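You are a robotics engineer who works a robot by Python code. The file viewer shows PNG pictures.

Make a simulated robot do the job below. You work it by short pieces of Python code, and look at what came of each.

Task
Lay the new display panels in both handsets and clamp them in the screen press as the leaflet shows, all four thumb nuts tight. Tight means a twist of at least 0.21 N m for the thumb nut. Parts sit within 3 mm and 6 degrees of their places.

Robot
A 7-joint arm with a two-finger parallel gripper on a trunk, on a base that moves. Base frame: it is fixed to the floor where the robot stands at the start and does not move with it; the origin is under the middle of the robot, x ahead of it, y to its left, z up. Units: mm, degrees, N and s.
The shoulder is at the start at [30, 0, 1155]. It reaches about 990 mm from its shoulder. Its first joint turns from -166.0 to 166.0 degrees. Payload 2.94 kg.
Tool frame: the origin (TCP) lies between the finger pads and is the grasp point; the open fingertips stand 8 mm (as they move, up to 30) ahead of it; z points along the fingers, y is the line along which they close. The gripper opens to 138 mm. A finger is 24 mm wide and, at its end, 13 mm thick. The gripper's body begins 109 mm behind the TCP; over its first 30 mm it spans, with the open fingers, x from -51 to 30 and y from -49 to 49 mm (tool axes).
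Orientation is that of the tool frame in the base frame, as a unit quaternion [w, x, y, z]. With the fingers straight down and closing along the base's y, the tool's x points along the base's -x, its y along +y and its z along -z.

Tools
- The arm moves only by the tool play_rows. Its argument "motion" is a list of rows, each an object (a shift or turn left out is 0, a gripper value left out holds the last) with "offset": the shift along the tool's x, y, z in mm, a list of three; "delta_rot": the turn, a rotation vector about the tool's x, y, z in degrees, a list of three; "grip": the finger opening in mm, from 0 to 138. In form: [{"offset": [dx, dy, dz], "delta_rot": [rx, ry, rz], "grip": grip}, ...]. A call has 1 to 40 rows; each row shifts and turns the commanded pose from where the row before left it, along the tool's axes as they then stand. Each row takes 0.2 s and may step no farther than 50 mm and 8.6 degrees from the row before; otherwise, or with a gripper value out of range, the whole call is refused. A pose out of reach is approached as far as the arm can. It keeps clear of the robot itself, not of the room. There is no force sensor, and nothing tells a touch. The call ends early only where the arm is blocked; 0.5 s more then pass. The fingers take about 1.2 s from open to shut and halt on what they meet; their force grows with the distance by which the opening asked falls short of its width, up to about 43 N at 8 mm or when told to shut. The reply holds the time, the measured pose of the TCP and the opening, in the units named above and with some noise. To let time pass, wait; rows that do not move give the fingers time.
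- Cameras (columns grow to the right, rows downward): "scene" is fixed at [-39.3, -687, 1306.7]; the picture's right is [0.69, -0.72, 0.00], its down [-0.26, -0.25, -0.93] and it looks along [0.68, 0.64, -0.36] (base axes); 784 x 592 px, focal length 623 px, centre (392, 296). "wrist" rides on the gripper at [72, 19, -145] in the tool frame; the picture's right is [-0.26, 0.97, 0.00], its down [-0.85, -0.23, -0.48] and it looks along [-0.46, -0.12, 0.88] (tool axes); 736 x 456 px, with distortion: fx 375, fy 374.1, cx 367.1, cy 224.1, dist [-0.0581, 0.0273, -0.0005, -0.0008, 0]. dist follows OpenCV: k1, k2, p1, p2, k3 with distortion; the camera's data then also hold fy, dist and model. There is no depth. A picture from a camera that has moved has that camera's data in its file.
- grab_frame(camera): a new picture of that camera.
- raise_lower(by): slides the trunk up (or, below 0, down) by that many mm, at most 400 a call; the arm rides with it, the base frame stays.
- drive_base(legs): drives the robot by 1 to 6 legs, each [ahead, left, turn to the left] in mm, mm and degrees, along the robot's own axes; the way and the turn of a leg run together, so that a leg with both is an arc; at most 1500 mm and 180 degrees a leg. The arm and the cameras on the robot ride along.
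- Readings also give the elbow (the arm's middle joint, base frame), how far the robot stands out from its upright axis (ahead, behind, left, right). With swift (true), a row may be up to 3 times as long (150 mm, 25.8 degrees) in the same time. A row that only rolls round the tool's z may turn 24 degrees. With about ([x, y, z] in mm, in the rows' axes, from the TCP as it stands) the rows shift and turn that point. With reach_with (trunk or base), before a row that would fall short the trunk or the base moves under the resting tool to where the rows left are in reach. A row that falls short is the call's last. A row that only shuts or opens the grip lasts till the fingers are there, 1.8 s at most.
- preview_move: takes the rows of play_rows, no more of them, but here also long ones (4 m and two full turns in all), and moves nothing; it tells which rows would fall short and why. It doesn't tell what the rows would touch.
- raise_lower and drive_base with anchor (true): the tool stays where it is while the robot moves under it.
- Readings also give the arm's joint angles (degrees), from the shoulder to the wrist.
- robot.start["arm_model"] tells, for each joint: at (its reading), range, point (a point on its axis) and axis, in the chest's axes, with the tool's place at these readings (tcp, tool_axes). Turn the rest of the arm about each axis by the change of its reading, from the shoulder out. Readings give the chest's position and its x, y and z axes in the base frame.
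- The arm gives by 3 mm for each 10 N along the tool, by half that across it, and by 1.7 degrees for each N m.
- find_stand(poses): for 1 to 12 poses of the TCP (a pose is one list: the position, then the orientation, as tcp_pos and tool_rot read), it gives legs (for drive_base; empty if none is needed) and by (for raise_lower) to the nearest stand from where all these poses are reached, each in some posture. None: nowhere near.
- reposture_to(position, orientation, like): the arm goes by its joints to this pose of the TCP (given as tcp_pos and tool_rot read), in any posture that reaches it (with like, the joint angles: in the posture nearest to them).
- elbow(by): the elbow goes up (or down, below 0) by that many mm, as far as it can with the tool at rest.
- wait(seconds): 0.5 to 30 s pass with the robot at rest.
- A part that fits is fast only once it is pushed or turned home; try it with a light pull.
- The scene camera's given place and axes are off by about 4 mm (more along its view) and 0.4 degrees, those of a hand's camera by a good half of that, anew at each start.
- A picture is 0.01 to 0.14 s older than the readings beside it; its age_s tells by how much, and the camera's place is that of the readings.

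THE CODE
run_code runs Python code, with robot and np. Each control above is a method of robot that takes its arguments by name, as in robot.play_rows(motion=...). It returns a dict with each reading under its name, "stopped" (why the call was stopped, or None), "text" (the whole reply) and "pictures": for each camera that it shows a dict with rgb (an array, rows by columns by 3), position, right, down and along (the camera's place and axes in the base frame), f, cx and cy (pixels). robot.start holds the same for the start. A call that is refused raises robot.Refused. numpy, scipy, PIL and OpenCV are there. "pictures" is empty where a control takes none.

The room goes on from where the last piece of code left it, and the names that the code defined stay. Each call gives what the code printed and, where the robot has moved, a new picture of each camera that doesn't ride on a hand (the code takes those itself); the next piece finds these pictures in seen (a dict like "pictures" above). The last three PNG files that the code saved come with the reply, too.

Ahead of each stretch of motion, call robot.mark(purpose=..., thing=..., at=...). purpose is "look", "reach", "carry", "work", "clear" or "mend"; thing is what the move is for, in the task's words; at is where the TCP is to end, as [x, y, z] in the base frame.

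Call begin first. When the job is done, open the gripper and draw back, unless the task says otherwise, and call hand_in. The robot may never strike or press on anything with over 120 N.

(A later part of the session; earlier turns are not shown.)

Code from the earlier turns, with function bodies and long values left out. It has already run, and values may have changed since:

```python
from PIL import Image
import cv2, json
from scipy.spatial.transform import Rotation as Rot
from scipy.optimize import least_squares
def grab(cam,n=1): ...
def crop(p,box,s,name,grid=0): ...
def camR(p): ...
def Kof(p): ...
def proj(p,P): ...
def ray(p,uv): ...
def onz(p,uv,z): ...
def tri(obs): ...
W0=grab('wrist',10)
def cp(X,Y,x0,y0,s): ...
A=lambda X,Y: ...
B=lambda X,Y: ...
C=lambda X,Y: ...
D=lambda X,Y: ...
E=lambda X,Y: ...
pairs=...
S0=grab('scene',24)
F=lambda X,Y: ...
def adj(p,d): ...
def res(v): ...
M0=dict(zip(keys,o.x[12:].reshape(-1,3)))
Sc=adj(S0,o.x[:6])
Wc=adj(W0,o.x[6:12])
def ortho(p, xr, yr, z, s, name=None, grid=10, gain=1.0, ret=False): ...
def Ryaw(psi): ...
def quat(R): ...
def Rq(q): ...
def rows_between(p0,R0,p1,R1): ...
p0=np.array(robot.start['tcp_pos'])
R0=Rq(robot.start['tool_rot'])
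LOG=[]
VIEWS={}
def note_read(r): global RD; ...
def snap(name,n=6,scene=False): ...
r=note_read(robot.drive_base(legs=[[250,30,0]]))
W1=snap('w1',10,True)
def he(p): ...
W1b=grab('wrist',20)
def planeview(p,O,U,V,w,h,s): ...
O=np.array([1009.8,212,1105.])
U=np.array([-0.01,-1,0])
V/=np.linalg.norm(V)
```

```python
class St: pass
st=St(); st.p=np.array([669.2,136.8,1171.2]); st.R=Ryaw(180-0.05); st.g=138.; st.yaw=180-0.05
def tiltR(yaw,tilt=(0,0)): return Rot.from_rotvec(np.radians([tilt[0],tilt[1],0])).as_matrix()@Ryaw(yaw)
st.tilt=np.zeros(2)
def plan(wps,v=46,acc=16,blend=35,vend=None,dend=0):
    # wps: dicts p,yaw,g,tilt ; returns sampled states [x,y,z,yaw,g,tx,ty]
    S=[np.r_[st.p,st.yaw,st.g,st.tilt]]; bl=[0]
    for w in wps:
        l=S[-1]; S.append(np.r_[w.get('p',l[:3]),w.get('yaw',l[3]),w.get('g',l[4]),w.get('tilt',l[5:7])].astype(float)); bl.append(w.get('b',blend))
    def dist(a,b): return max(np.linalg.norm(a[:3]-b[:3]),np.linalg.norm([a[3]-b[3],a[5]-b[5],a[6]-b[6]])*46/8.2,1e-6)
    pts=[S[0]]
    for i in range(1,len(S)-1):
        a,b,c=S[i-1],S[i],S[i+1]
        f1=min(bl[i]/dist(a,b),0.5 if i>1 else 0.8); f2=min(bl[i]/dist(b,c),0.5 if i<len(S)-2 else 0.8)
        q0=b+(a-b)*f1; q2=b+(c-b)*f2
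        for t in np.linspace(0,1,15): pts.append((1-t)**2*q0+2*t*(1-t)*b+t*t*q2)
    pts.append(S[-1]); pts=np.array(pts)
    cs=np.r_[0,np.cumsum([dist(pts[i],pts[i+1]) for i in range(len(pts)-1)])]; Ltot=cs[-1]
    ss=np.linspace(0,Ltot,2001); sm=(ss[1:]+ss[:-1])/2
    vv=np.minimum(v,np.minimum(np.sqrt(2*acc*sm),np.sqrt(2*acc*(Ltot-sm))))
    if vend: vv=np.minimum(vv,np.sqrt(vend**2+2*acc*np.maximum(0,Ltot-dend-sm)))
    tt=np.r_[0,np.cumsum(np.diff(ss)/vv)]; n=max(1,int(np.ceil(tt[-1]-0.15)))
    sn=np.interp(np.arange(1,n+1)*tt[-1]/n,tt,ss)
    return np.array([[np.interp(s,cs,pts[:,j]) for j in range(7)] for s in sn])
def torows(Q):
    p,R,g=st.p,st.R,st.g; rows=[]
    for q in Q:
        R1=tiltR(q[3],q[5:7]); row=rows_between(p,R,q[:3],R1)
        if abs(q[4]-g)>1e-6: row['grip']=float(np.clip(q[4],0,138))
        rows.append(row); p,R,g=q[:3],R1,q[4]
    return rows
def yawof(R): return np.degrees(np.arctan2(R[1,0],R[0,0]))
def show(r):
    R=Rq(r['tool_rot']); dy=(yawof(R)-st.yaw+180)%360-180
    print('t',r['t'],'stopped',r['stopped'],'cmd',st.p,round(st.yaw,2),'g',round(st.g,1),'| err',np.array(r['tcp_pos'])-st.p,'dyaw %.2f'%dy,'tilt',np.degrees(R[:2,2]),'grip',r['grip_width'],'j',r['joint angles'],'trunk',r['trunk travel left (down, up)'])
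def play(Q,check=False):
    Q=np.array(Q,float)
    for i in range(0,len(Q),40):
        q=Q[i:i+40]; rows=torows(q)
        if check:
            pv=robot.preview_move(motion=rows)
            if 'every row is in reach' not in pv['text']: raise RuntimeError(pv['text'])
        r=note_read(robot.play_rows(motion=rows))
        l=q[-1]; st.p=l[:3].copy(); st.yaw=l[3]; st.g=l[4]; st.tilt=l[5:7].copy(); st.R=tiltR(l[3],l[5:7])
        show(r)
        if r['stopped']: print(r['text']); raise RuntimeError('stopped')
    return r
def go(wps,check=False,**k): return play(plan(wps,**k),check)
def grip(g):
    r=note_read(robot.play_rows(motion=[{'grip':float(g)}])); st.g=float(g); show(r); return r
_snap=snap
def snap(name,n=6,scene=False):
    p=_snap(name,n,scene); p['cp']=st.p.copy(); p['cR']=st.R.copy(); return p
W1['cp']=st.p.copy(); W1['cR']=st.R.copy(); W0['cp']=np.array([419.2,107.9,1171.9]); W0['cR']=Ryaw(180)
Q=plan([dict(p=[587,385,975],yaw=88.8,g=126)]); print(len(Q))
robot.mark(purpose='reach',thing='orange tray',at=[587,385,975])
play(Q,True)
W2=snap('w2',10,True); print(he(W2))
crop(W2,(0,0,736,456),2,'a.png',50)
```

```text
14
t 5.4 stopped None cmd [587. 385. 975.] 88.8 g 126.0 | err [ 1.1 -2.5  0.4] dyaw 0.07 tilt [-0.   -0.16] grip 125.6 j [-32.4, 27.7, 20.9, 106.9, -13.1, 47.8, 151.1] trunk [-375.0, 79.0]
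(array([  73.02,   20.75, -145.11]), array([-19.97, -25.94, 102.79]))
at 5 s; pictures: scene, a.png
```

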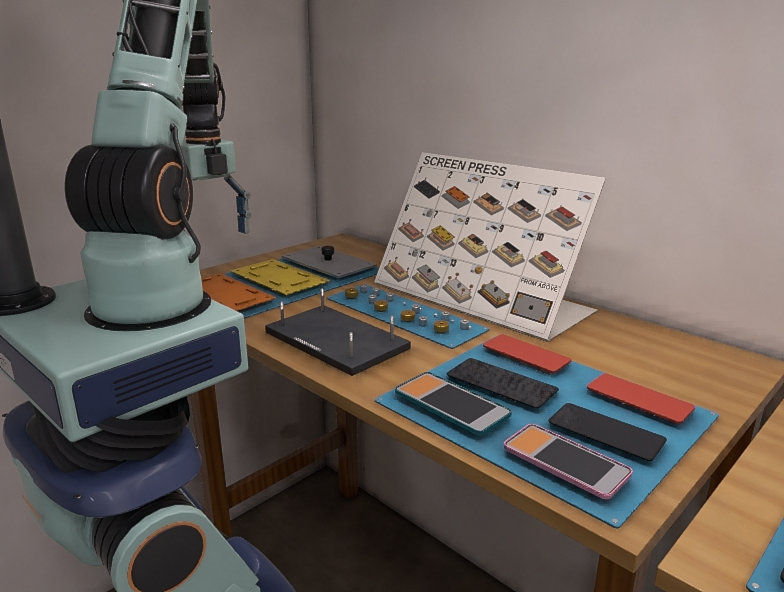

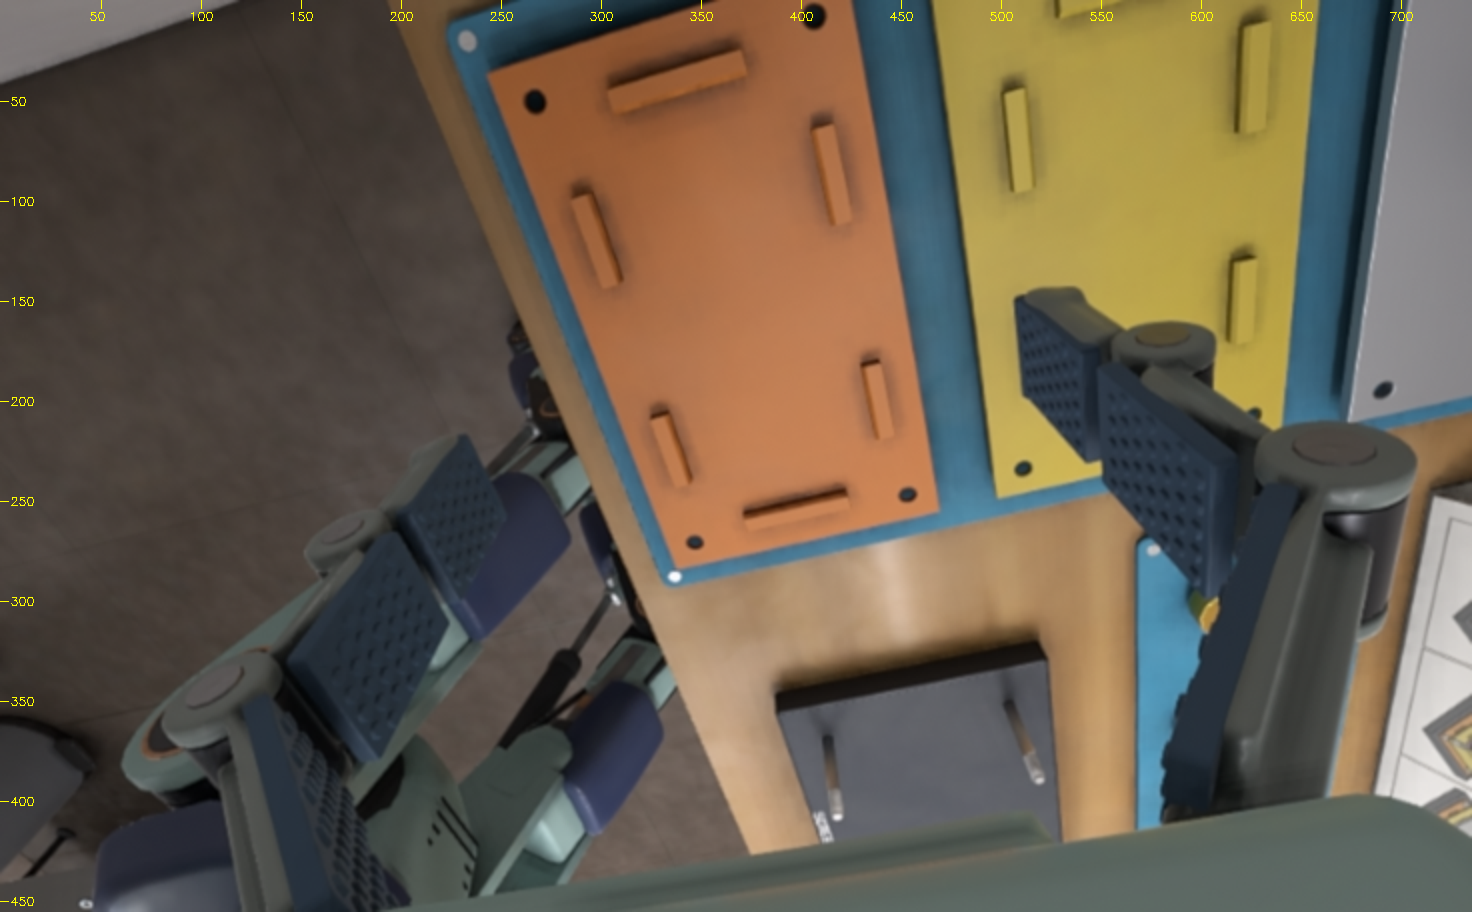

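```python
from scipy import ndimage as ndi
HE0=np.array([72.,19,-145]); HER0=Rot.from_rotvec(np.radians([-20.03,-25.95,102.78])).as_matrix() # cam axes (cols) in the tool
def patch(p,c,half,s=6,U=(1,0,0),V=(0,1,0)):
    g=np.arange(-half*s,half*s+1)/s; A_,B_=np.meshgrid(g,g,indexing='ij')
    P=np.array(c)+A_.reshape(-1,1)*np.array(U)+B_.reshape(-1,1)*np.array(V)
    uv=proj(p,P).reshape(A_.shape+(2,)).astype(np.float32)
    h,w=p['rgb'].shape[:2]
    ok=(uv[...,0].min()>0)&(uv[...,1].min()>0)&(uv[...,0].max()<w-1)&(uv[...,1].max()<h-1)
    return cv2.remap(p['rgb'].astype(np.float32),uv[...,0],uv[...,1],cv2.INTER_CUBIC,borderMode=cv2.BORDER_REPLICATE),g,ok
def blob(p,c,r,sign,search=4,ring=1.6,ch=None,U=(1,0,0),V=(0,1,0)):
    c=np.array(c,float); s=6; half=int(np.ceil(search+r*ring+1))
    if ((c-p['position'])@p['along'])<30: return None
    u0=proj(p,c)[0]; h,w=p['rgb'].shape[:2]
    if not(4<u0[0]<w-4 and 4<u0[1]<h-4): return None
    a,g,ok=patch(p,c,half,s,U,V); I=a.mean(2) if ch is None else a@np.array(ch,np.float32)
    k=np.arange(-int(r*ring*s)-1,int(r*ring*s)+2)/s; rr=np.hypot(*np.meshgrid(k,k))
    d=np.clip((r-rr)*s+0.5,0,1); o_=np.clip((r*ring-rr)*s+0.5,0,1)
    Kk=(d/d.sum()-(o_-d)/(o_-d).sum())*sign
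    resp=cv2.filter2D(I,-1,Kk.astype(np.float32))
    m=np.hypot(*np.meshgrid(g,g))<=search; i,j=np.unravel_index(np.argmax(np.where(m,resp,-1e9)),resp.shape)
    f=lambda a,b,c_:0.5*(a-c_)/(a-2*b+c_) if a-2*b+c_<0 else 0
    di=np.clip(f(*resp[i-1:i+2,j]),-1,1); dj=np.clip(f(*resp[i,j-1:j+2]),-1,1)
    X=c+(g[i]+di/s)*np.array(U)+(g[j]+dj/s)*np.array(V)
    if np.hypot(g[i],g[j])>search-0.3: return None
    return proj(p,X)[0],float(resp[i,j]),X
# landmark: pos, radius, sign, group
LM={}
def addlm(k,P,r,sg,grp,ring=1.6): LM[k]=dict(P=np.array(P,float),r=r,sg=sg,grp=grp,ring=ring)
for k in ['matNL','matNR','matFR','m2NR','m2NL','m3NL','m3NR']: addlm(k,M0[k],2.8,1,'mat')
addlm('matFL',M0['matNL']+M0['matFR']-M0['matNR'],2.8,1,'mat')
for k,uv in [('m2FR',C(149,1108)),('m3FL',F(1149,662))]: addlm(k,onz(Wc,[uv],844.2)[0],2.8,1,'mat')
addlm('m3FR',onz(Sc,[E(1412,373)],844.2)[0],2.8,1,'mat')
for i in range(1,5): addlm('nut%d'%i,M0['nut%d'%i],2.8,-1,'nut',2.2)
for i in range(1,9): addlm('sp%d'%i,M0['sp%d'%i],3.0,-1,'sp',1.9)
for k in ['oNL','oNR','oFR','oFL']: addlm(k,M0[k],3.2,-1,'o',1.8)
for k in ['yNR','yFR']: addlm(k,M0[k],3.2,-1,'y',1.8); addlm(k[:2]+'L',M0[k]+[4,181,0],3.2,-1,'y',1.8)
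for k in ['lNR','lFR']: addlm(k,[M0[k][0],M0[k][1],859],3.2,-1,'l',1.8); addlm(k[:2]+'L',LM[k]['P']+[4,181,0],3.2,-1,'l',1.8)
for k in ['NL','NR','FL','FR']: addlm('st'+k,M0['stud%s_tip'%k],2.0,1,'st',1.8)
def detect(p,q=None,keys=None,search=4,thr=12):
    q=q or p; out={}
    for k in (keys or LM):
        l=LM[k]
        if l.get('gone'): continue
        b=blob(q,l['P'],l['r'],l['sg'],search,l['ring'],ch=(0.7,0.3,0) if l['grp']=='mat' else None)
        if b and b[1]>thr: out[k]=b[0]
    return out
def draw(p,obs,name,s=2,box=None):
    h,w=p['rgb'].shape[:2]; box=box or (0,0,w,h)
    a=np.array(Image.fromarray(p['rgb']).crop(box).resize((int((box[2]-box[0])*s),int((box[3]-box[1])*s)),Image.BICUBIC))
    for k,uv in obs.items():
        X,Y=int(round((uv[0]-box[0]+0.5)*s-0.5)),int(round((uv[1]-box[1]+0.5)*s-0.5))
        cv2.drawMarker(a,(X,Y),(255,0,255),cv2.MARKER_CROSS,7,1); cv2.putText(a,k,(X+5,Y-5),0,0.4,(0,255,0),1)
    Image.fromarray(a).save(name)
OBS={}
for p,n in [(W0,'a.png'),(W1,'b.png'),(W2,'c.png')]:
    OBS[p['name']]=detect(p,search=5); draw(p,OBS[p['name']],n)
```

```text
at 5 s; pictures: a.png, b.png, c.png
```

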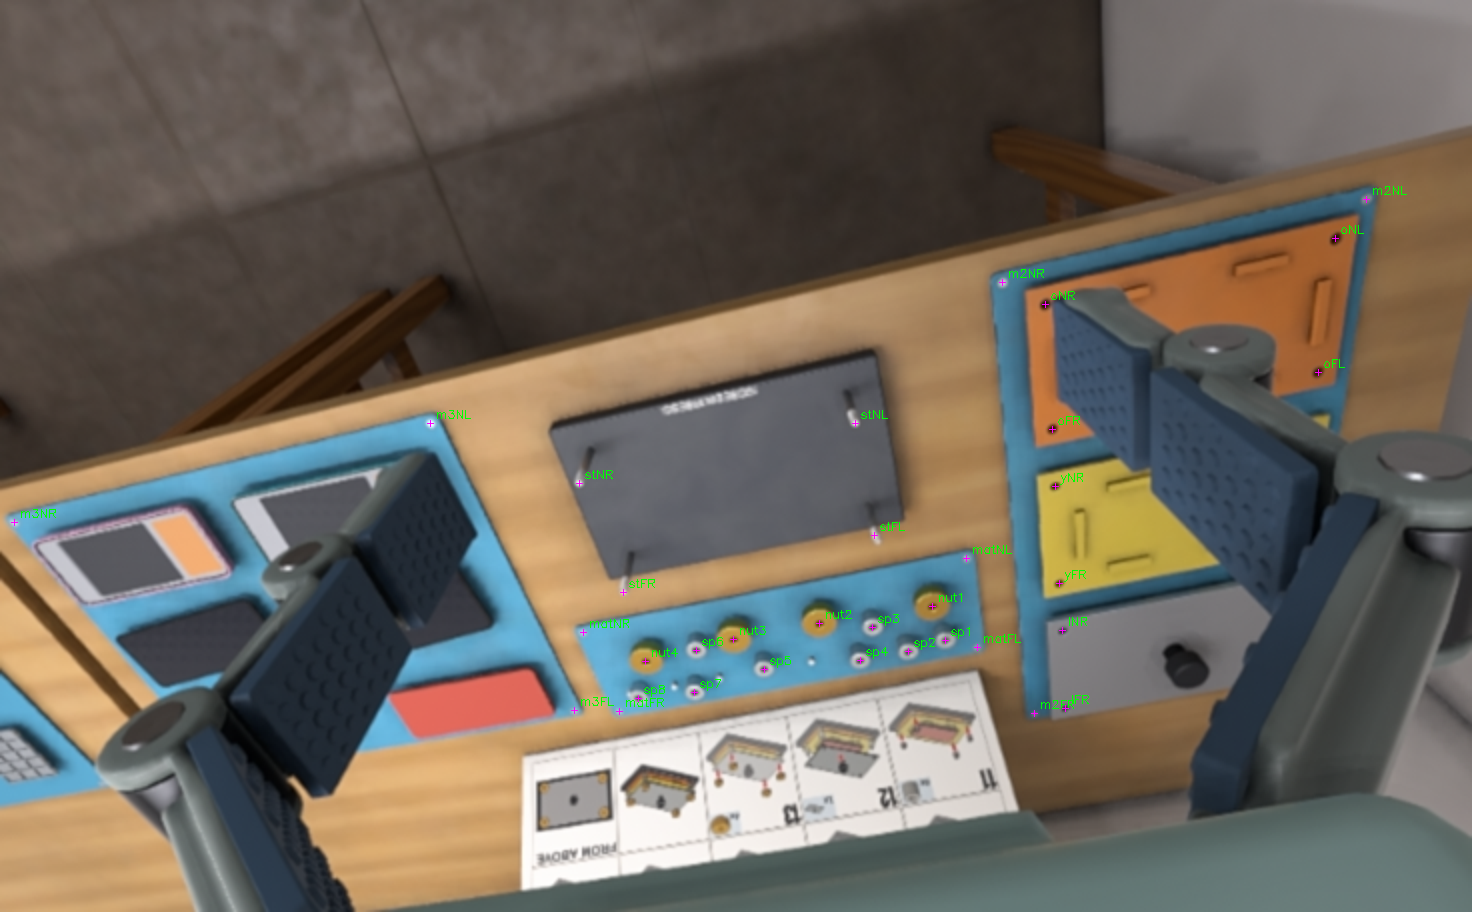

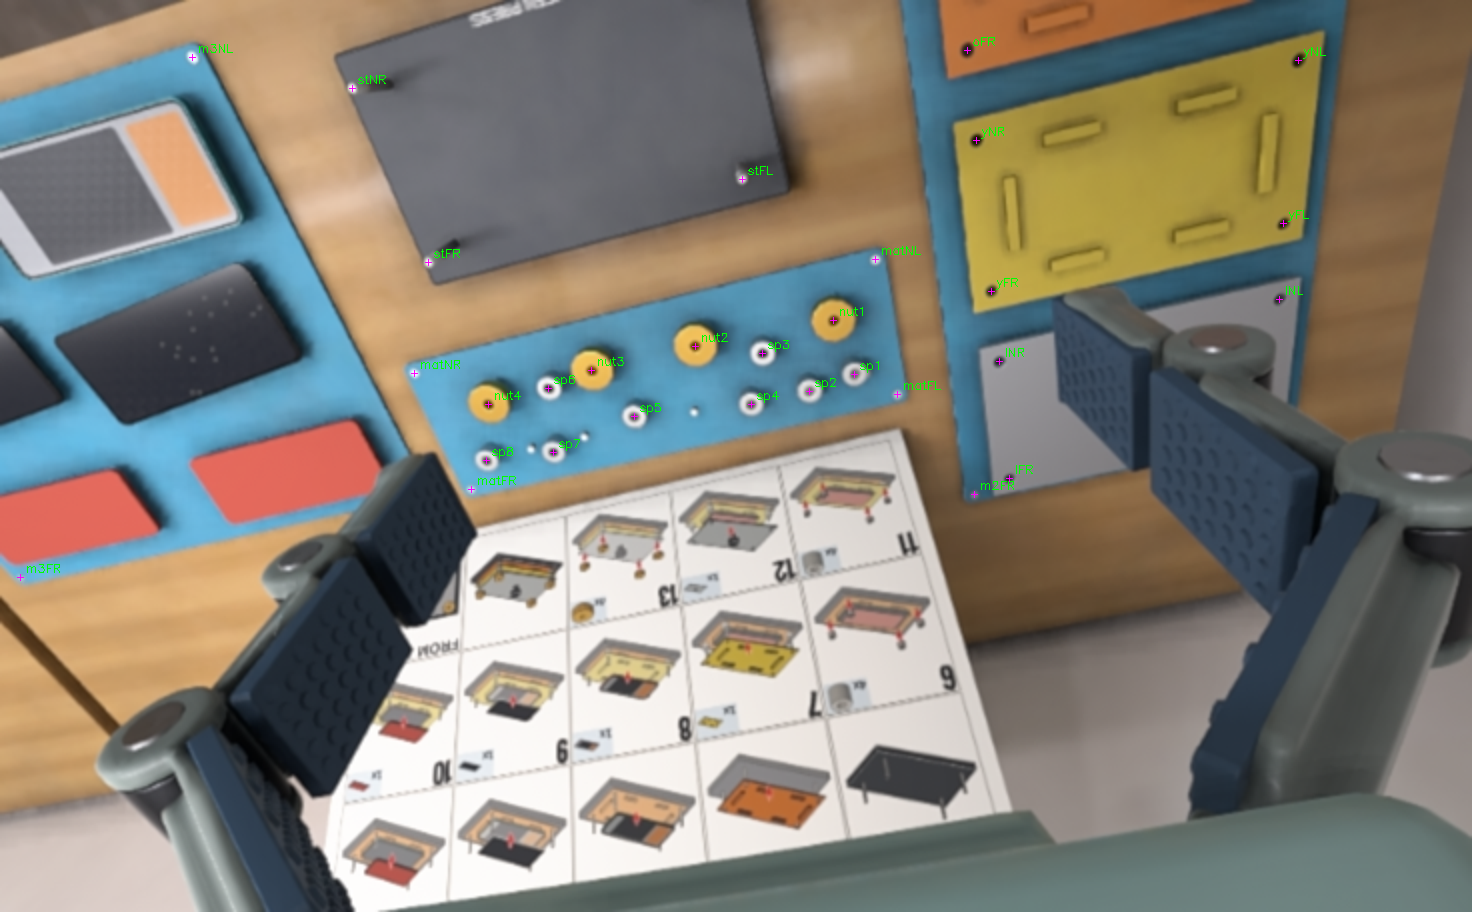

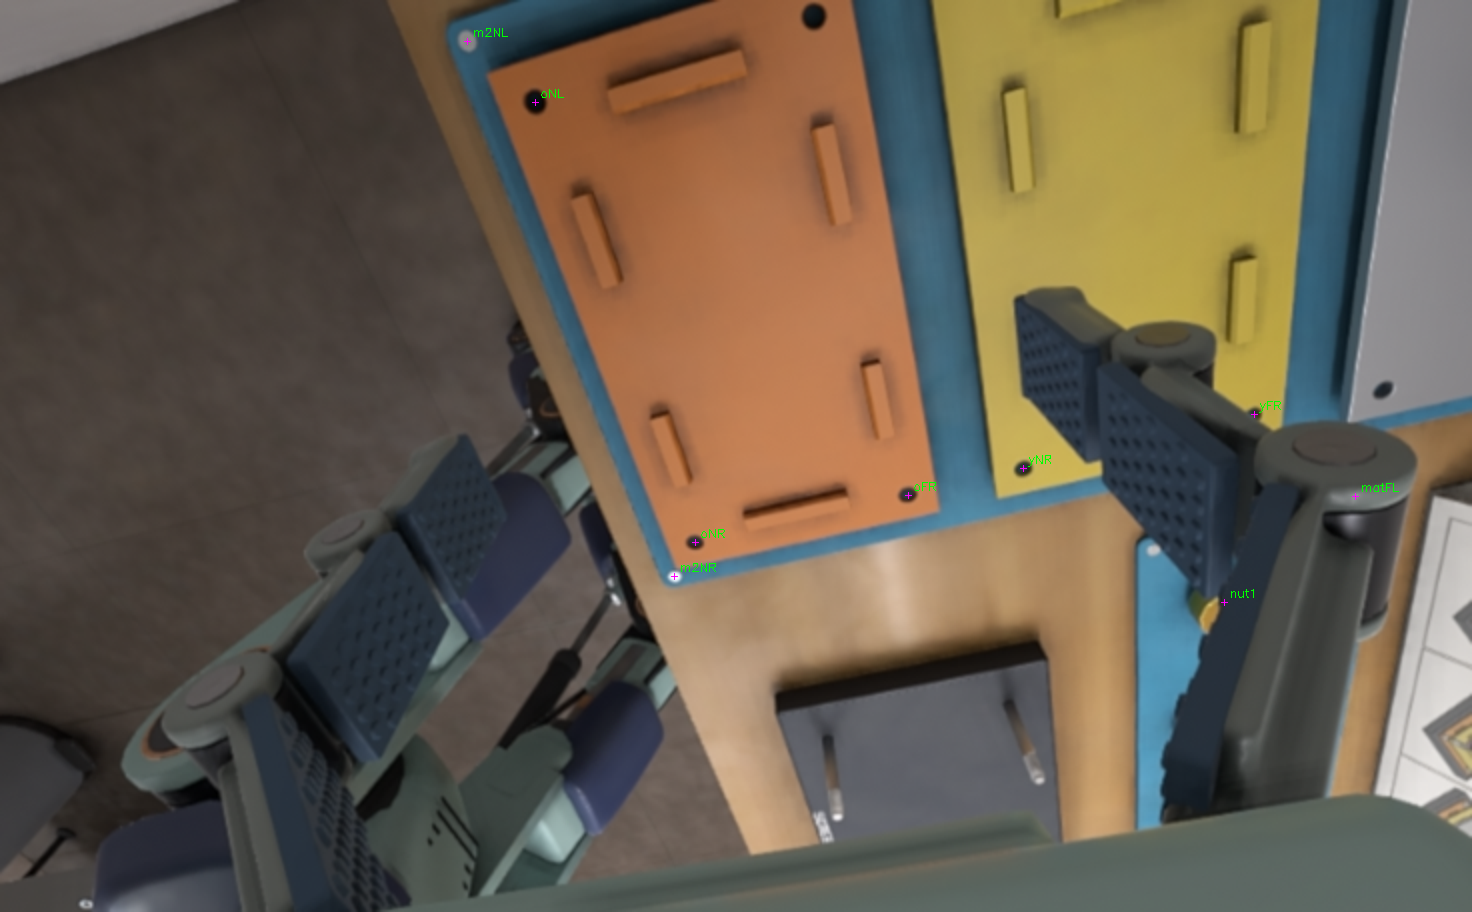

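```python
def seed(p,k,uv,search=2.5):
    l=LM[k]; c=onz(p,[uv],l['P'][2])[0]
    b=blob(p,c,l['r'],l['sg'],search,l['ring'],ch=(0.7,0.3,0) if l['grp']=='mat' else None)
    return None if b is None else b[0]
H2=lambda X,Y:cp(X,Y,0,0,2)
for k in ['matFL','nut1','yFR']: OBS['w2'].pop(k)
for k,uv in [('oFL',H2(814,16)),('lNR',H2(1383,389)),('matNL',H2(1154,550))]: OBS['w2'][k]=seed(W2,k,uv); print(k,OBS['w2'][k],uv)
OBS['w0'].pop('stFL'); OBS['w0']['stFL']=np.array(D(754,442))
OBS['w2']['stNL']=np.array(H2(838,816)); OBS['w2']['stFL']=np.array(H2(1038,779))
OBS['scene']={k:np.array(pairs[k][0]) for k in LM if k in pairs}
for k in ['NL','NR','FL','FR']: OBS['scene']['st'+k]=np.array(pairs['stud%s_tip'%k][0])
OBS['scene']['m3FR']=np.array(E(1412,373))
for k,uv in [('yNL',B(497,213)),('yFL',B(699,158)),('lNL',B(801,122)),('lFL',B(982,74))]: OBS['scene'][k]=np.array(uv)
def tcp_from_cam(p):
    R=camR(p).T@HER0.T; return p['position']-R@HE0,R
def prior(p):
    a,Ra=tcp_from_cam(p)
    return (a+p['tcp'])/2,Rot.from_matrix([Ra,p['R']]).mean().as_matrix()
def rv(d): return Rot.from_rotvec(np.radians(d)).as_matrix()
def mkcam(p,t,R,he):
    q=dict(p); q['position']=t+R@(HE0+he[:3]); Rc=R@rv(he[3:6])@HER0
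    q['right'],q['down'],q['along']=Rc.T; q['T']=t; q['TR']=R; return q
CAL=dict(he=np.zeros(6),sc=np.zeros(6)); CAM={}
SIG={'st':0.6,'sp':0.35,'nut':0.3}
def BA(verbose=True,sp=0.7,sr=0.1):
    names=[n for n in OBS if n!='scene']; keys=[k for k in LM if any(k in OBS[n] for n in OBS)]
    ix={k:i for i,k in enumerate(keys)}; pri={n:prior(VIEWS[n]) for n in names}
    ob={n:([ix[k] for k in OBS[n]],np.array([OBS[n][k] for k in OBS[n]]).reshape(-1,2),np.array([SIG.get(LM[k]['grp'],0.2) for k in OBS[n]])) for n in OBS}
    grp={}
    for k in keys: grp.setdefault(LM[k]['grp'],[]).append(ix[k])
    X0=np.array([LM[k]['P'] for k in keys]); nv=len(names)
    def cams(v):
        c={'scene':adj(S0,v[6:12])}
        for i,n in enumerate(names):
            d=v[12+6*i:18+6*i]; c[n]=mkcam(VIEWS[n],pri[n][0]+d[:3],rv(d[3:])@pri[n][1],v[:6])
        return c
    def res(v):
        X=v[12+6*nv:].reshape(-1,3); c=cams(v); d=v[12:12+6*nv].reshape(-1,6)
        r=[v[:3]/1.8,v[3:6]/0.2,v[6:9]/3,v[9:12]/0.3,(d[:,:3]/sp).ravel(),(d[:,3:]/sr).ravel(),(X-X0).ravel()/50]
        for n in OBS:
            i,uv,sg=ob[n]
            if len(i): r.append(((proj(c[n],X[i])-uv)/(sg[:,None] if n!='scene' else np.maximum(sg[:,None],0.45))).ravel())
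        for g,i in grp.items(): r.append((X[i,2]-X[i,2].mean())/0.1)
        return np.concatenate(r)
    o=least_squares(res,np.r_[CAL['he'],CAL['sc'],np.zeros(6*nv),X0.ravel()],loss='soft_l1',f_scale=2)
    v=o.x; CAL['he']=v[:6]; CAL['sc']=v[6:12]; CAM.update(cams(v)); X=v[12+6*nv:].reshape(-1,3)
    for k in keys: LM[k]['P']=X[ix[k]]
    cov=np.linalg.inv(o.jac.T@o.jac)
    if verbose:
        print('he',v[:6],'+-',np.sqrt(np.diag(cov))[:6],'sc',v[6:12])
        for n in OBS:
            i,uv,sg=ob[n]
            if not len(i): continue
            e=proj(CAM[n],X[i])-uv; bad=[(k,np.round(x,1)) for k,x in zip(OBS[n],e) if np.hypot(*x)>0.9]
            s='%s n=%d rms %.2f %s'%(n,len(i),np.sqrt((e**2).mean()),bad)
            if n!='scene':
                p=VIEWS[n]; T=CAM[n]['T']; s+=' | T-cam %s T-read %s T-cmd %s rot-cmd %s'%(T-tcp_from_cam(p)[0],T-p['tcp'],T-p['cp'],np.degrees(Rot.from_matrix(CAM[n]['TR']@p['cR'].T).as_rotvec()))
            print(s)
BA()
for k in LM: print(k,LM[k]['P'])
```

```text
oFL [406.67   7.97] (406.5, 7.5)
lNR [691.11 194.71] (691.0, 194.0)
matNL [576.53 274.47] (576.5, 274.5)
he [ 0.6  -1.39  1.34  0.1  -0.13 -0.1 ] +- [0.84 0.77 1.77 0.07 0.09 0.12] sc [ 0.91 -0.32  3.95 -0.35  0.07 -0.47]
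w0 n=34 rms 0.09 [] | T-cam [-1.07  0.32 -0.4 ] T-read [ 0.93 -0.07 -0.5 ] T-cmd [ 0.53 -0.07 -0.8 ] rot-cmd [-0.14 -0.06  0.01]
w1 n=30 rms 0.07 [] | T-cam [ 0.03 -0.63 -0.57] T-read [0.19 0.18 0.74] T-cmd [-0.11 -0.72  0.44] rot-cmd [-0.08 -0.03 -0.03]
w2 n=11 rms 0.14 [] | T-cam [-0.94 -0.41  0.13] T-read [0.76 0.68 0.19] T-cmd [ 1.86 -1.82  0.59] rot-cmd [-0.11  0.03  0.04]
scene n=36 rms 0.18 []
matNL [735.61 207.76 846.06]
matNR [ 729.58 -108.3   846.06]
matFR [ 825.71 -110.37  846.06]
m2NR [521.31 255.74 846.09]
m2NL [525.53 481.54 846.07]
m3NL [ 518.93 -143.26  846.06]
m3NR [ 512.49 -499.24  846.07]
matFL [831.64 205.92 846.07]
m2FR [927.62 248.3  846.06]
m3FL [ 814.6  -149.01  846.07]
m3FR [ 807.64 -504.61  846.07]
nut1 [762.16 173.46 862.21]
nut2 [755.75  84.28 862.21]
nut3 [754.46  14.3  862.21]
nut4 [759.04 -61.41 862.2 ]
sp1 [802.55 179.36 860.11]
sp2 [806.8  148.08 860.12]
sp3 [772.79 124.63 860.12]
sp4 [806.16 108.21 860.12]
sp5 [794.46  29.57 860.13]
sp6 [759.62 -18.55 860.12]
sp7 [805.67 -33.67 860.12]
sp8 [799.85 -81.83 860.12]
oNL [542.12 458.06 856.53]
oNR [538.71 278.13 856.52]
oFR [630.76 276.57 856.54]
oFL [633.97 456.4  856.56]
yNR [678.67 275.66 856.61]
yNL [682.11 455.78 856.61]
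yFR [770.75 273.95 856.61]
yFL [774.02 454.22 856.61]
lNR [818.7  273.18 859.6 ]
lNL [822.13 453.3  859.62]
lFR [910.9  271.31 859.63]
lFL [914.7  452.48 859.61]
stNL [566.67 142.96 902.02]
stNR [562.87 -37.25 902.02]
stFL [658.13 141.18 902.01]
stFR [654.97 -38.99 902.02]
at 5 s; pictures: none, as the robot has not moved
```

```python
def gam(p,g=0.6): return (255*(p['rgb']/255.)**g).astype(np.uint8)
def fingers(p,name,bl=(160,200,270,330),br=(490,125,600,255)):
    crop(gam(p),bl,7,'t1.png',10); crop(gam(p),br,7,'t2.png',10)
    Image.fromarray(np.hstack([np.array(Image.open('t1.png')),np.array(Image.open('t2.png'))])).save(name)
fingers(W1,'a.png'); fingers(W2,'b.png')
crop(VIEWS['w1_s'],(255,0,385,160),7,'c.png',10)
```

```text
at 5 s; pictures: t2.png, b.png, c.png
```

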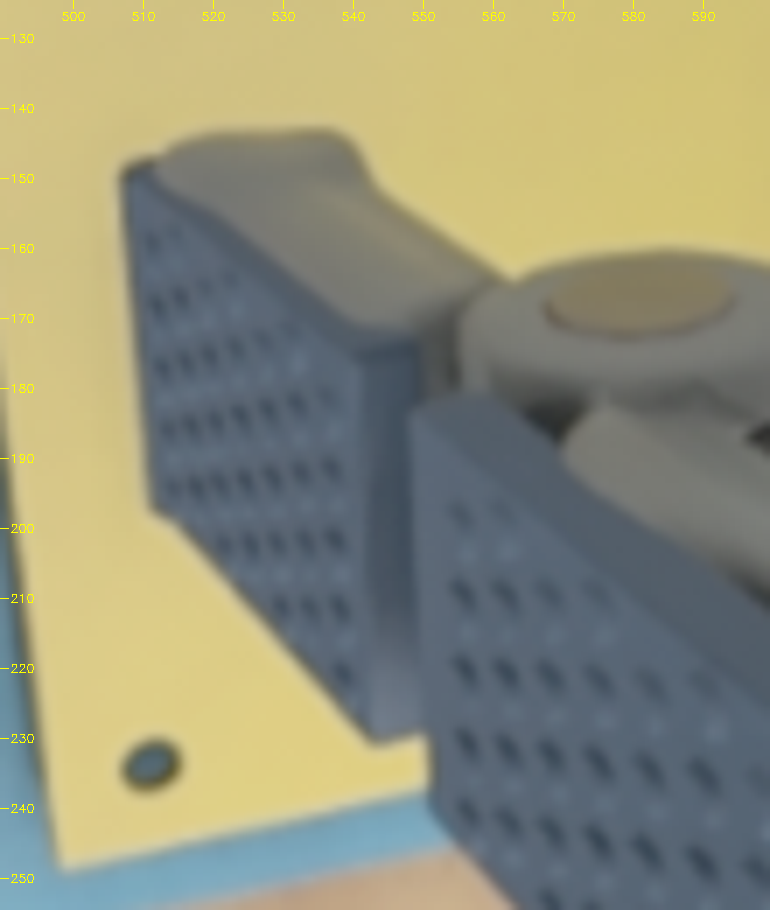

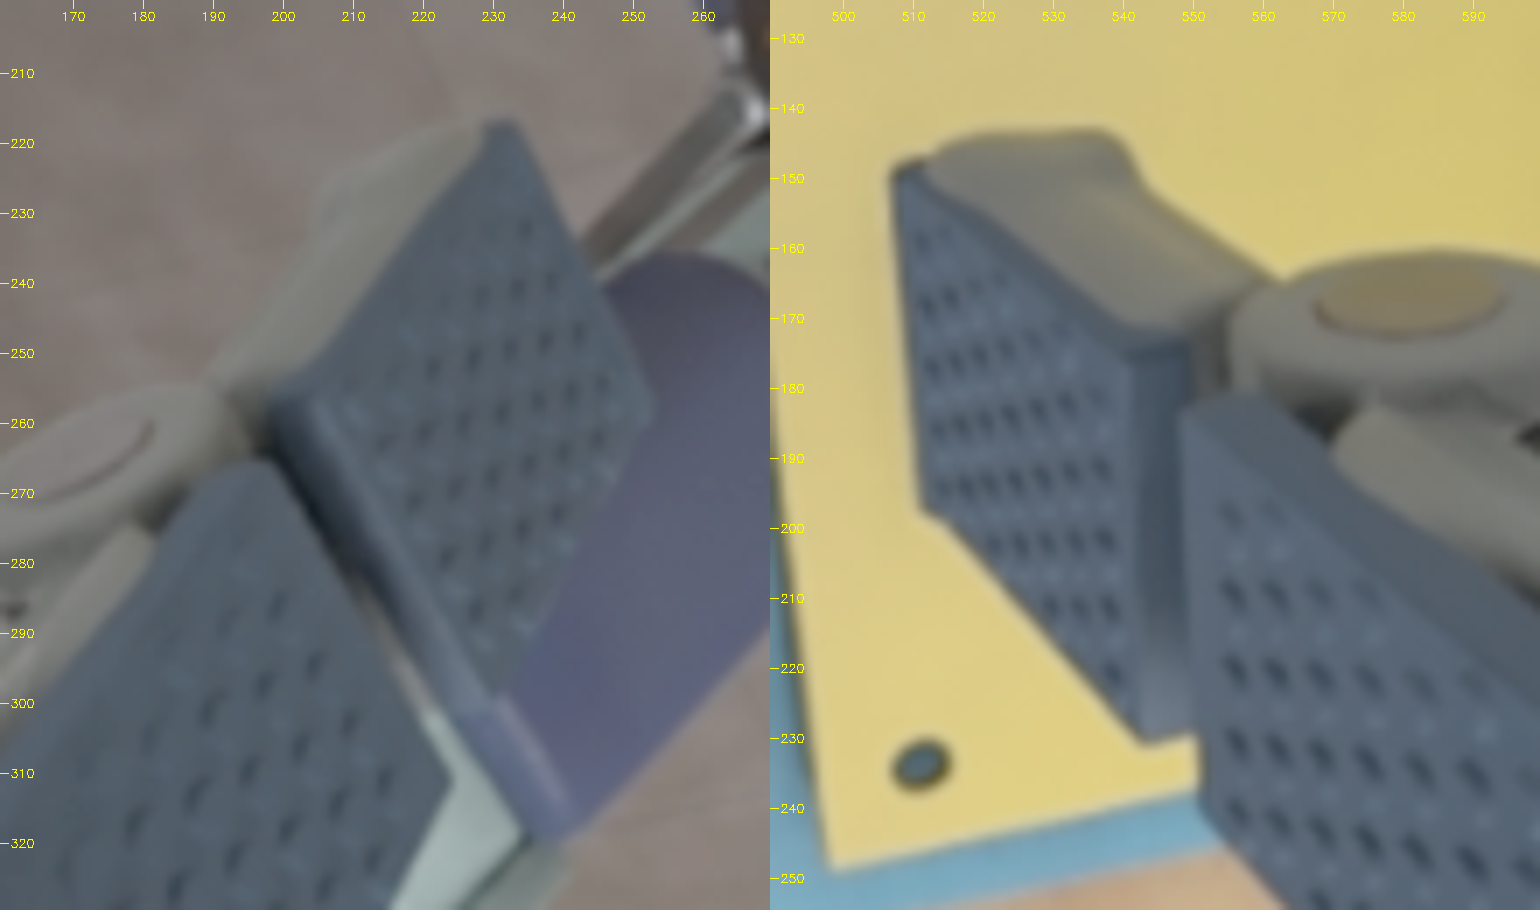

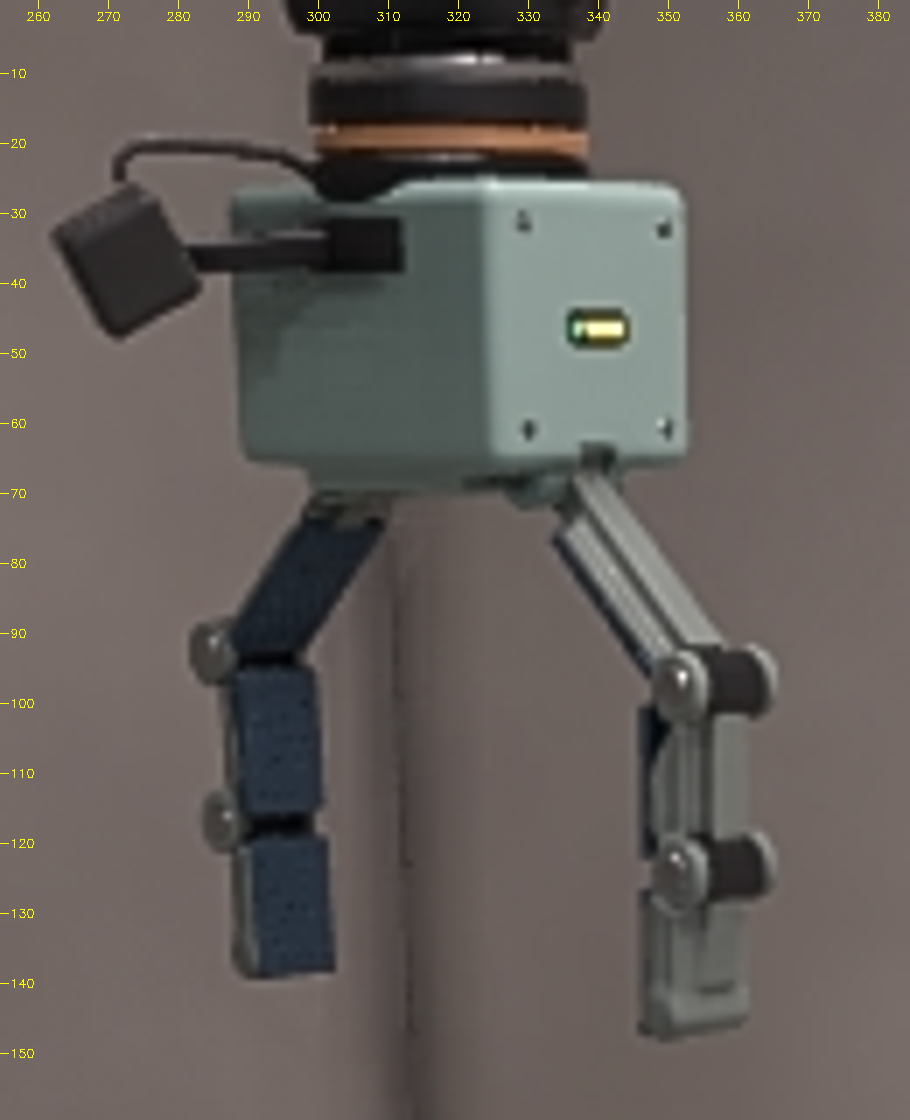

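```python
def toolcam(p=None): return mkcam(p or W2,np.zeros(3),np.eye(3),CAL['he'])
def onplane(p,uv,ax,val):
    d=ray(p,uv); t=(val-p['position'][ax])/d[:,ax]; return p['position']+d*t[:,None]
tc=toolcam()
print('126 +y',onplane(tc,[(506.7,148),(510.7,198),(540,175),(542,231)],1,63))
print('126 -y',onplane(tc,[(232.8,216),(253.3,258.5),(204,256),(231,300)],1,-63))
print('138 +y',onplane(tc,[(525.7,149),(528.5,199.2),(565,174),(565.5,235)],1,69))
print('138 -y',onplane(tc,[(216.5,225.5),(237.7,266.5)],1,-69))
# joint caps
print('caps126',onplane(tc,[(580.5,167),(667,224.5),(171.5,265),(107,342.5)],0,14))
print('caps138',onplane(tc,[(608.5,169.5),(711,230),(149.5,276.5),(76.5,361)],0,14))
G=lambda X,Y:cp(X,Y,255,0,7); Tt=CAM['w1']['T']; 
for nm,uv,yy in [('tipL',G(335,972),69),('tipL',G(250,980),69),('tipR',G(640,1035),-69)]:
    print(nm,onplane(CAM['scene'],[uv],1,Tt[1]+yy)-Tt)
G0=lambda X,Y:cp(X,Y,90,0,6); Tt=CAM['w0']['T']
for nm,uv,yy in [('tipL',G0(563,934),69),('tipL',G0(468,946),69)]:
    print(nm,onplane(CAM['scene'],[uv],1,Tt[1]+yy)-Tt)
for nm,uv in [('j1L',G0(402,610)),('j2L',G0(425,782)),('j1R',G0(800,652)),('j2R',G0(816,846))]:
    print(nm,onplane(CAM['scene'],[uv],0,Tt[0]-14)-Tt)
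fingers(W1,'a.png')
```

```text
126 +y [[ 11.49  63.    10.8 ]
 [-13.37  63.    12.  ]
 [ 12.85  63.   -24.35]
 [-10.52  63.   -23.58]]
126 -y [[ 12.11 -63.     9.92]
 [-12.07 -63.     9.43]
 [ 12.77 -63.   -24.69]
 [-10.57 -63.   -23.59]]
138 +y [[ 11.27  69.     5.18]
 [-12.79  69.     6.11]
 [ 13.84  69.   -29.88]
 [-10.35  69.   -29.54]]
138 -y [[ 12.05 -69.     3.7 ]
 [-11.08 -69.     3.43]]
caps126 [[ 14.    75.03 -27.87]
 [ 14.    75.64 -67.9 ]
 [ 14.   -74.67 -28.14]
 [ 14.   -76.13 -66.94]]
caps138 [[ 14.    80.7  -34.12]
 [ 14.    81.44 -73.26]
 [ 14.   -81.39 -33.12]
 [ 14.   -82.26 -72.38]]
tipL [[12.67 69.   -6.94]]
tipL [[-14.51  69.    -6.42]]
tipR [[ -9.98 -69.    -6.66]]
tipL [[13.41 69.   -5.56]]
tipL [[-11.85  69.    -5.65]]
j1L [[-14.    76.13  71.97]]
j2L [[-14.    75.74  32.61]]
j1R [[-14.   -92.01  72.39]]
j2R [[-14.   -91.3   33.06]]
at 5 s; pictures: t1.png, t2.png, a.png
```

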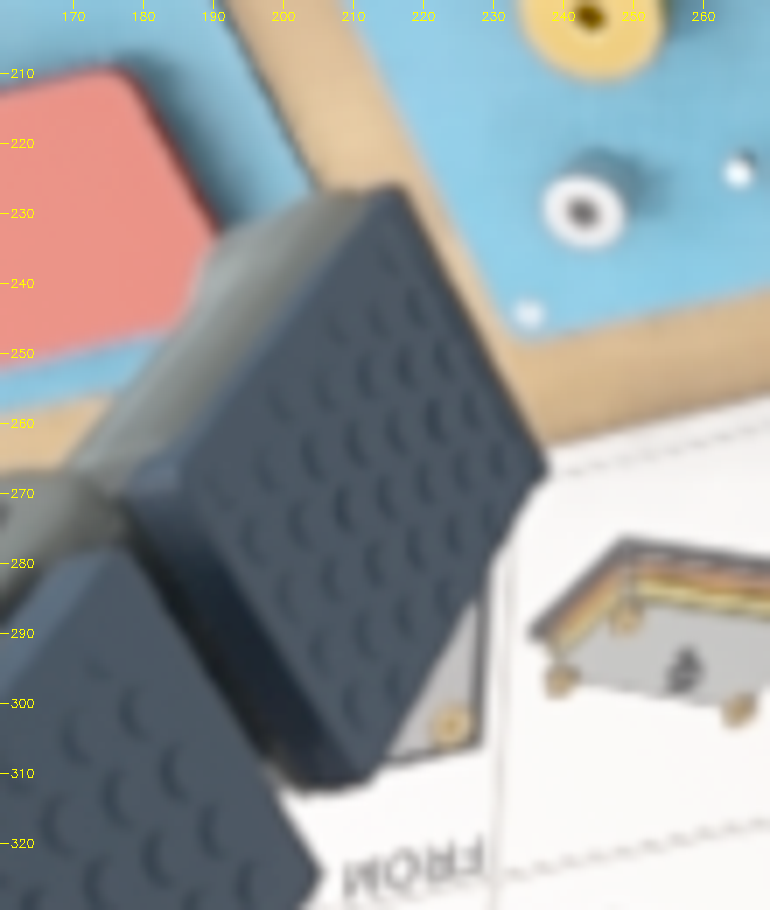

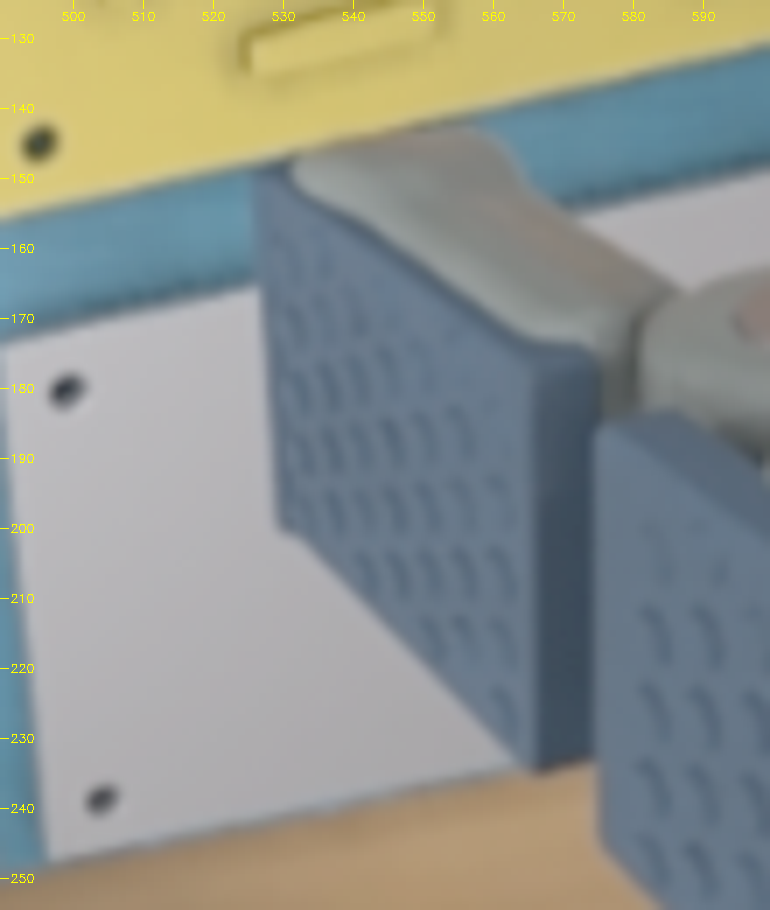

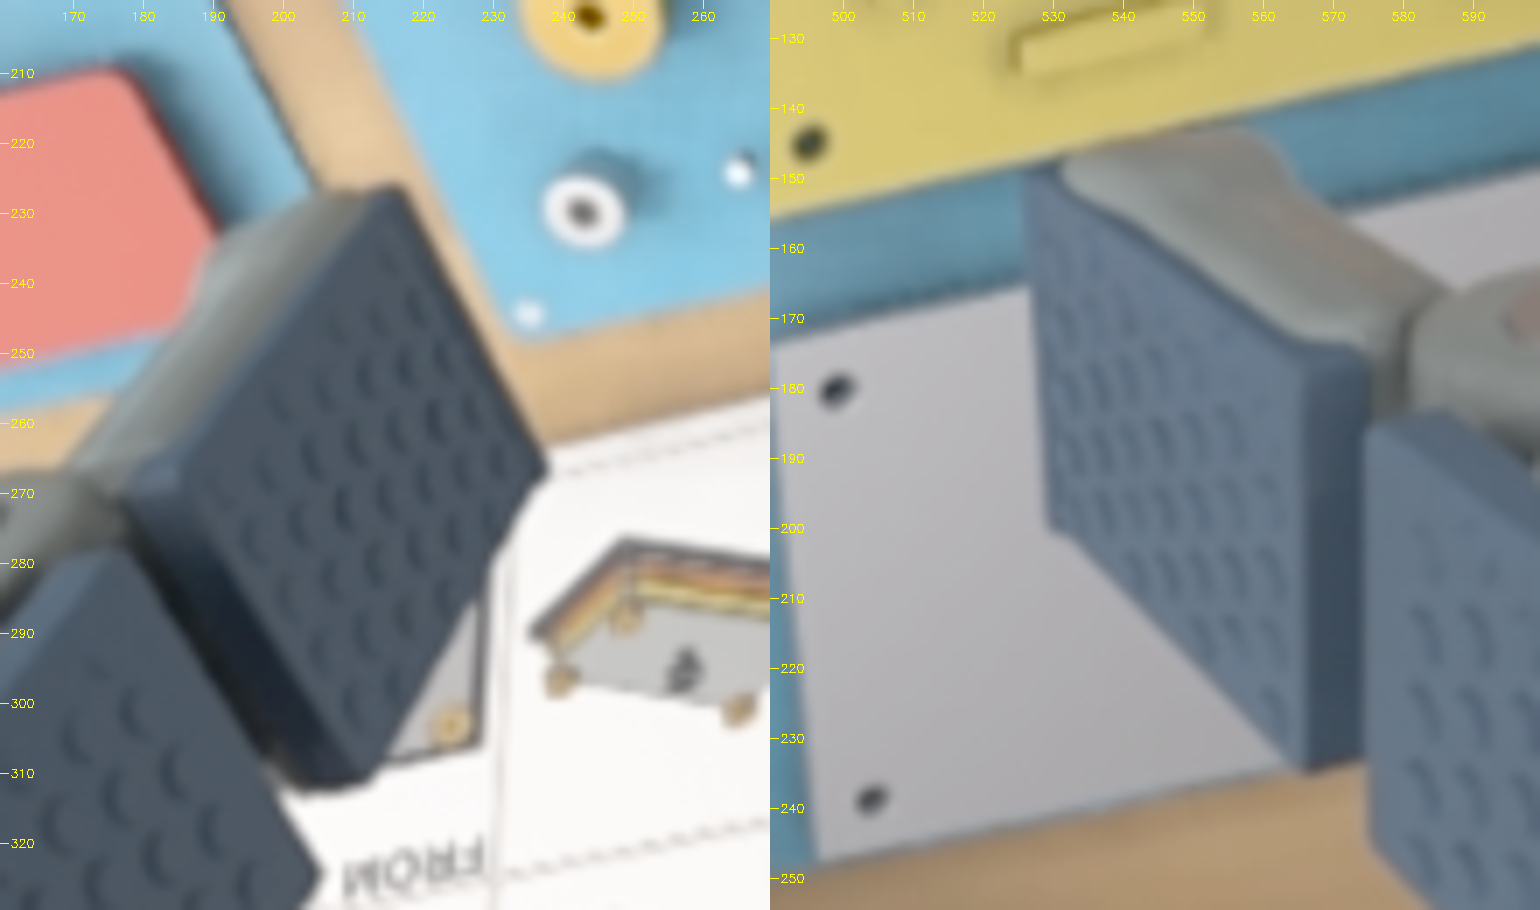

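```python
def frame_of(keys):
    P=np.array([LM[k]['P'] for k in keys]); c=P.mean(0)
    d=sum((LM[k]['P']-c)*(1 if k[-1]=='L' else -1) for k in keys); return c,np.degrees(np.arctan2(d[1],d[0]))
def local(p,c,yaw,ur,vr,s,name=None,grid=10,g=1.0,polys=()):
    # u along the long axis (yaw), v = u turned by -90 (towards +x); picture: left=+u, up=+v
    U=np.array([np.cos(np.radians(yaw)),np.sin(np.radians(yaw)),0]); V=np.array([U[1],-U[0],0])
    us=np.arange(ur[1],ur[0],-1/s); vs=np.arange(vr[1],vr[0],-1/s); Uu,Vv=np.meshgrid(us,vs)
    P=np.array(c,float)+Uu.reshape(-1,1)*U+Vv.reshape(-1,1)*V
    uv=proj(p,P).reshape(Uu.shape+(2,)).astype(np.float32)
    cc=(P-p['position'])@camR(p).T; uv[((cc[:,2]<=0)|(np.hypot(cc[:,0],cc[:,1])>1.6*cc[:,2])).reshape(Uu.shape)]=-10
    a=cv2.remap(p['rgb'] if g==1 else gam(p,g),uv[...,0],uv[...,1],cv2.INTER_CUBIC)
    if grid:
        for v in range(int(np.ceil(vr[0]/grid))*grid,int(vr[1]),grid):
            r=int(round((vr[1]-v)*s)); cv2.line(a,(0,r),(8,r),(255,255,0),1); cv2.putText(a,str(v),(10,r+4),0,0.38,(255,255,0),1)
        for u in range(int(np.ceil(ur[0]/grid))*grid,int(ur[1]),grid):
            r=int(round((ur[1]-u)*s)); cv2.line(a,(r,0),(r,8),(255,255,0),1); cv2.putText(a,str(u),(r-10,20),0,0.38,(255,255,0),1)
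    for pl,col in polys:
        pl=np.array(pl,float); q=np.c_[(ur[1]-pl[:,0])*s,(vr[1]-pl[:,1])*s]
        cv2.polylines(a,[np.round(q*16).astype(np.int32)],True,col,1,cv2.LINE_AA,4)
    if name: Image.fromarray(a).save(name)
    else: return a
co,yo=frame_of(['oNL','oNR','oFL','oFR']); cy_,yy_=frame_of(['yNL','yNR','yFL','yFR']); cs,ys=frame_of(['stNL','stNR','stFL','stFR']); cl,yl=frame_of(['lNL','lNR','lFL','lFR'])
print(co,yo,cy_,yy_,cs,ys,cl,yl)
local(CAM['w2'],co,yo,(-115,115),(-70,90),6,'a.png')
local(CAM['w1'],cy_,yy_,(-115,115),(-70,90),6,'b.png')
crop(gam(W2),(370,300,560,430),8,'c.png',10)
```

```text
[586.39 367.29 856.54] 88.94552140435674 [726.39 364.9  856.61] 88.93153779529639 [610.66  51.97 902.02] 88.89496277331011 [866.61 362.57 859.61] 88.8535696820243
at 5 s; pictures: a.png, b.png, c.png
```

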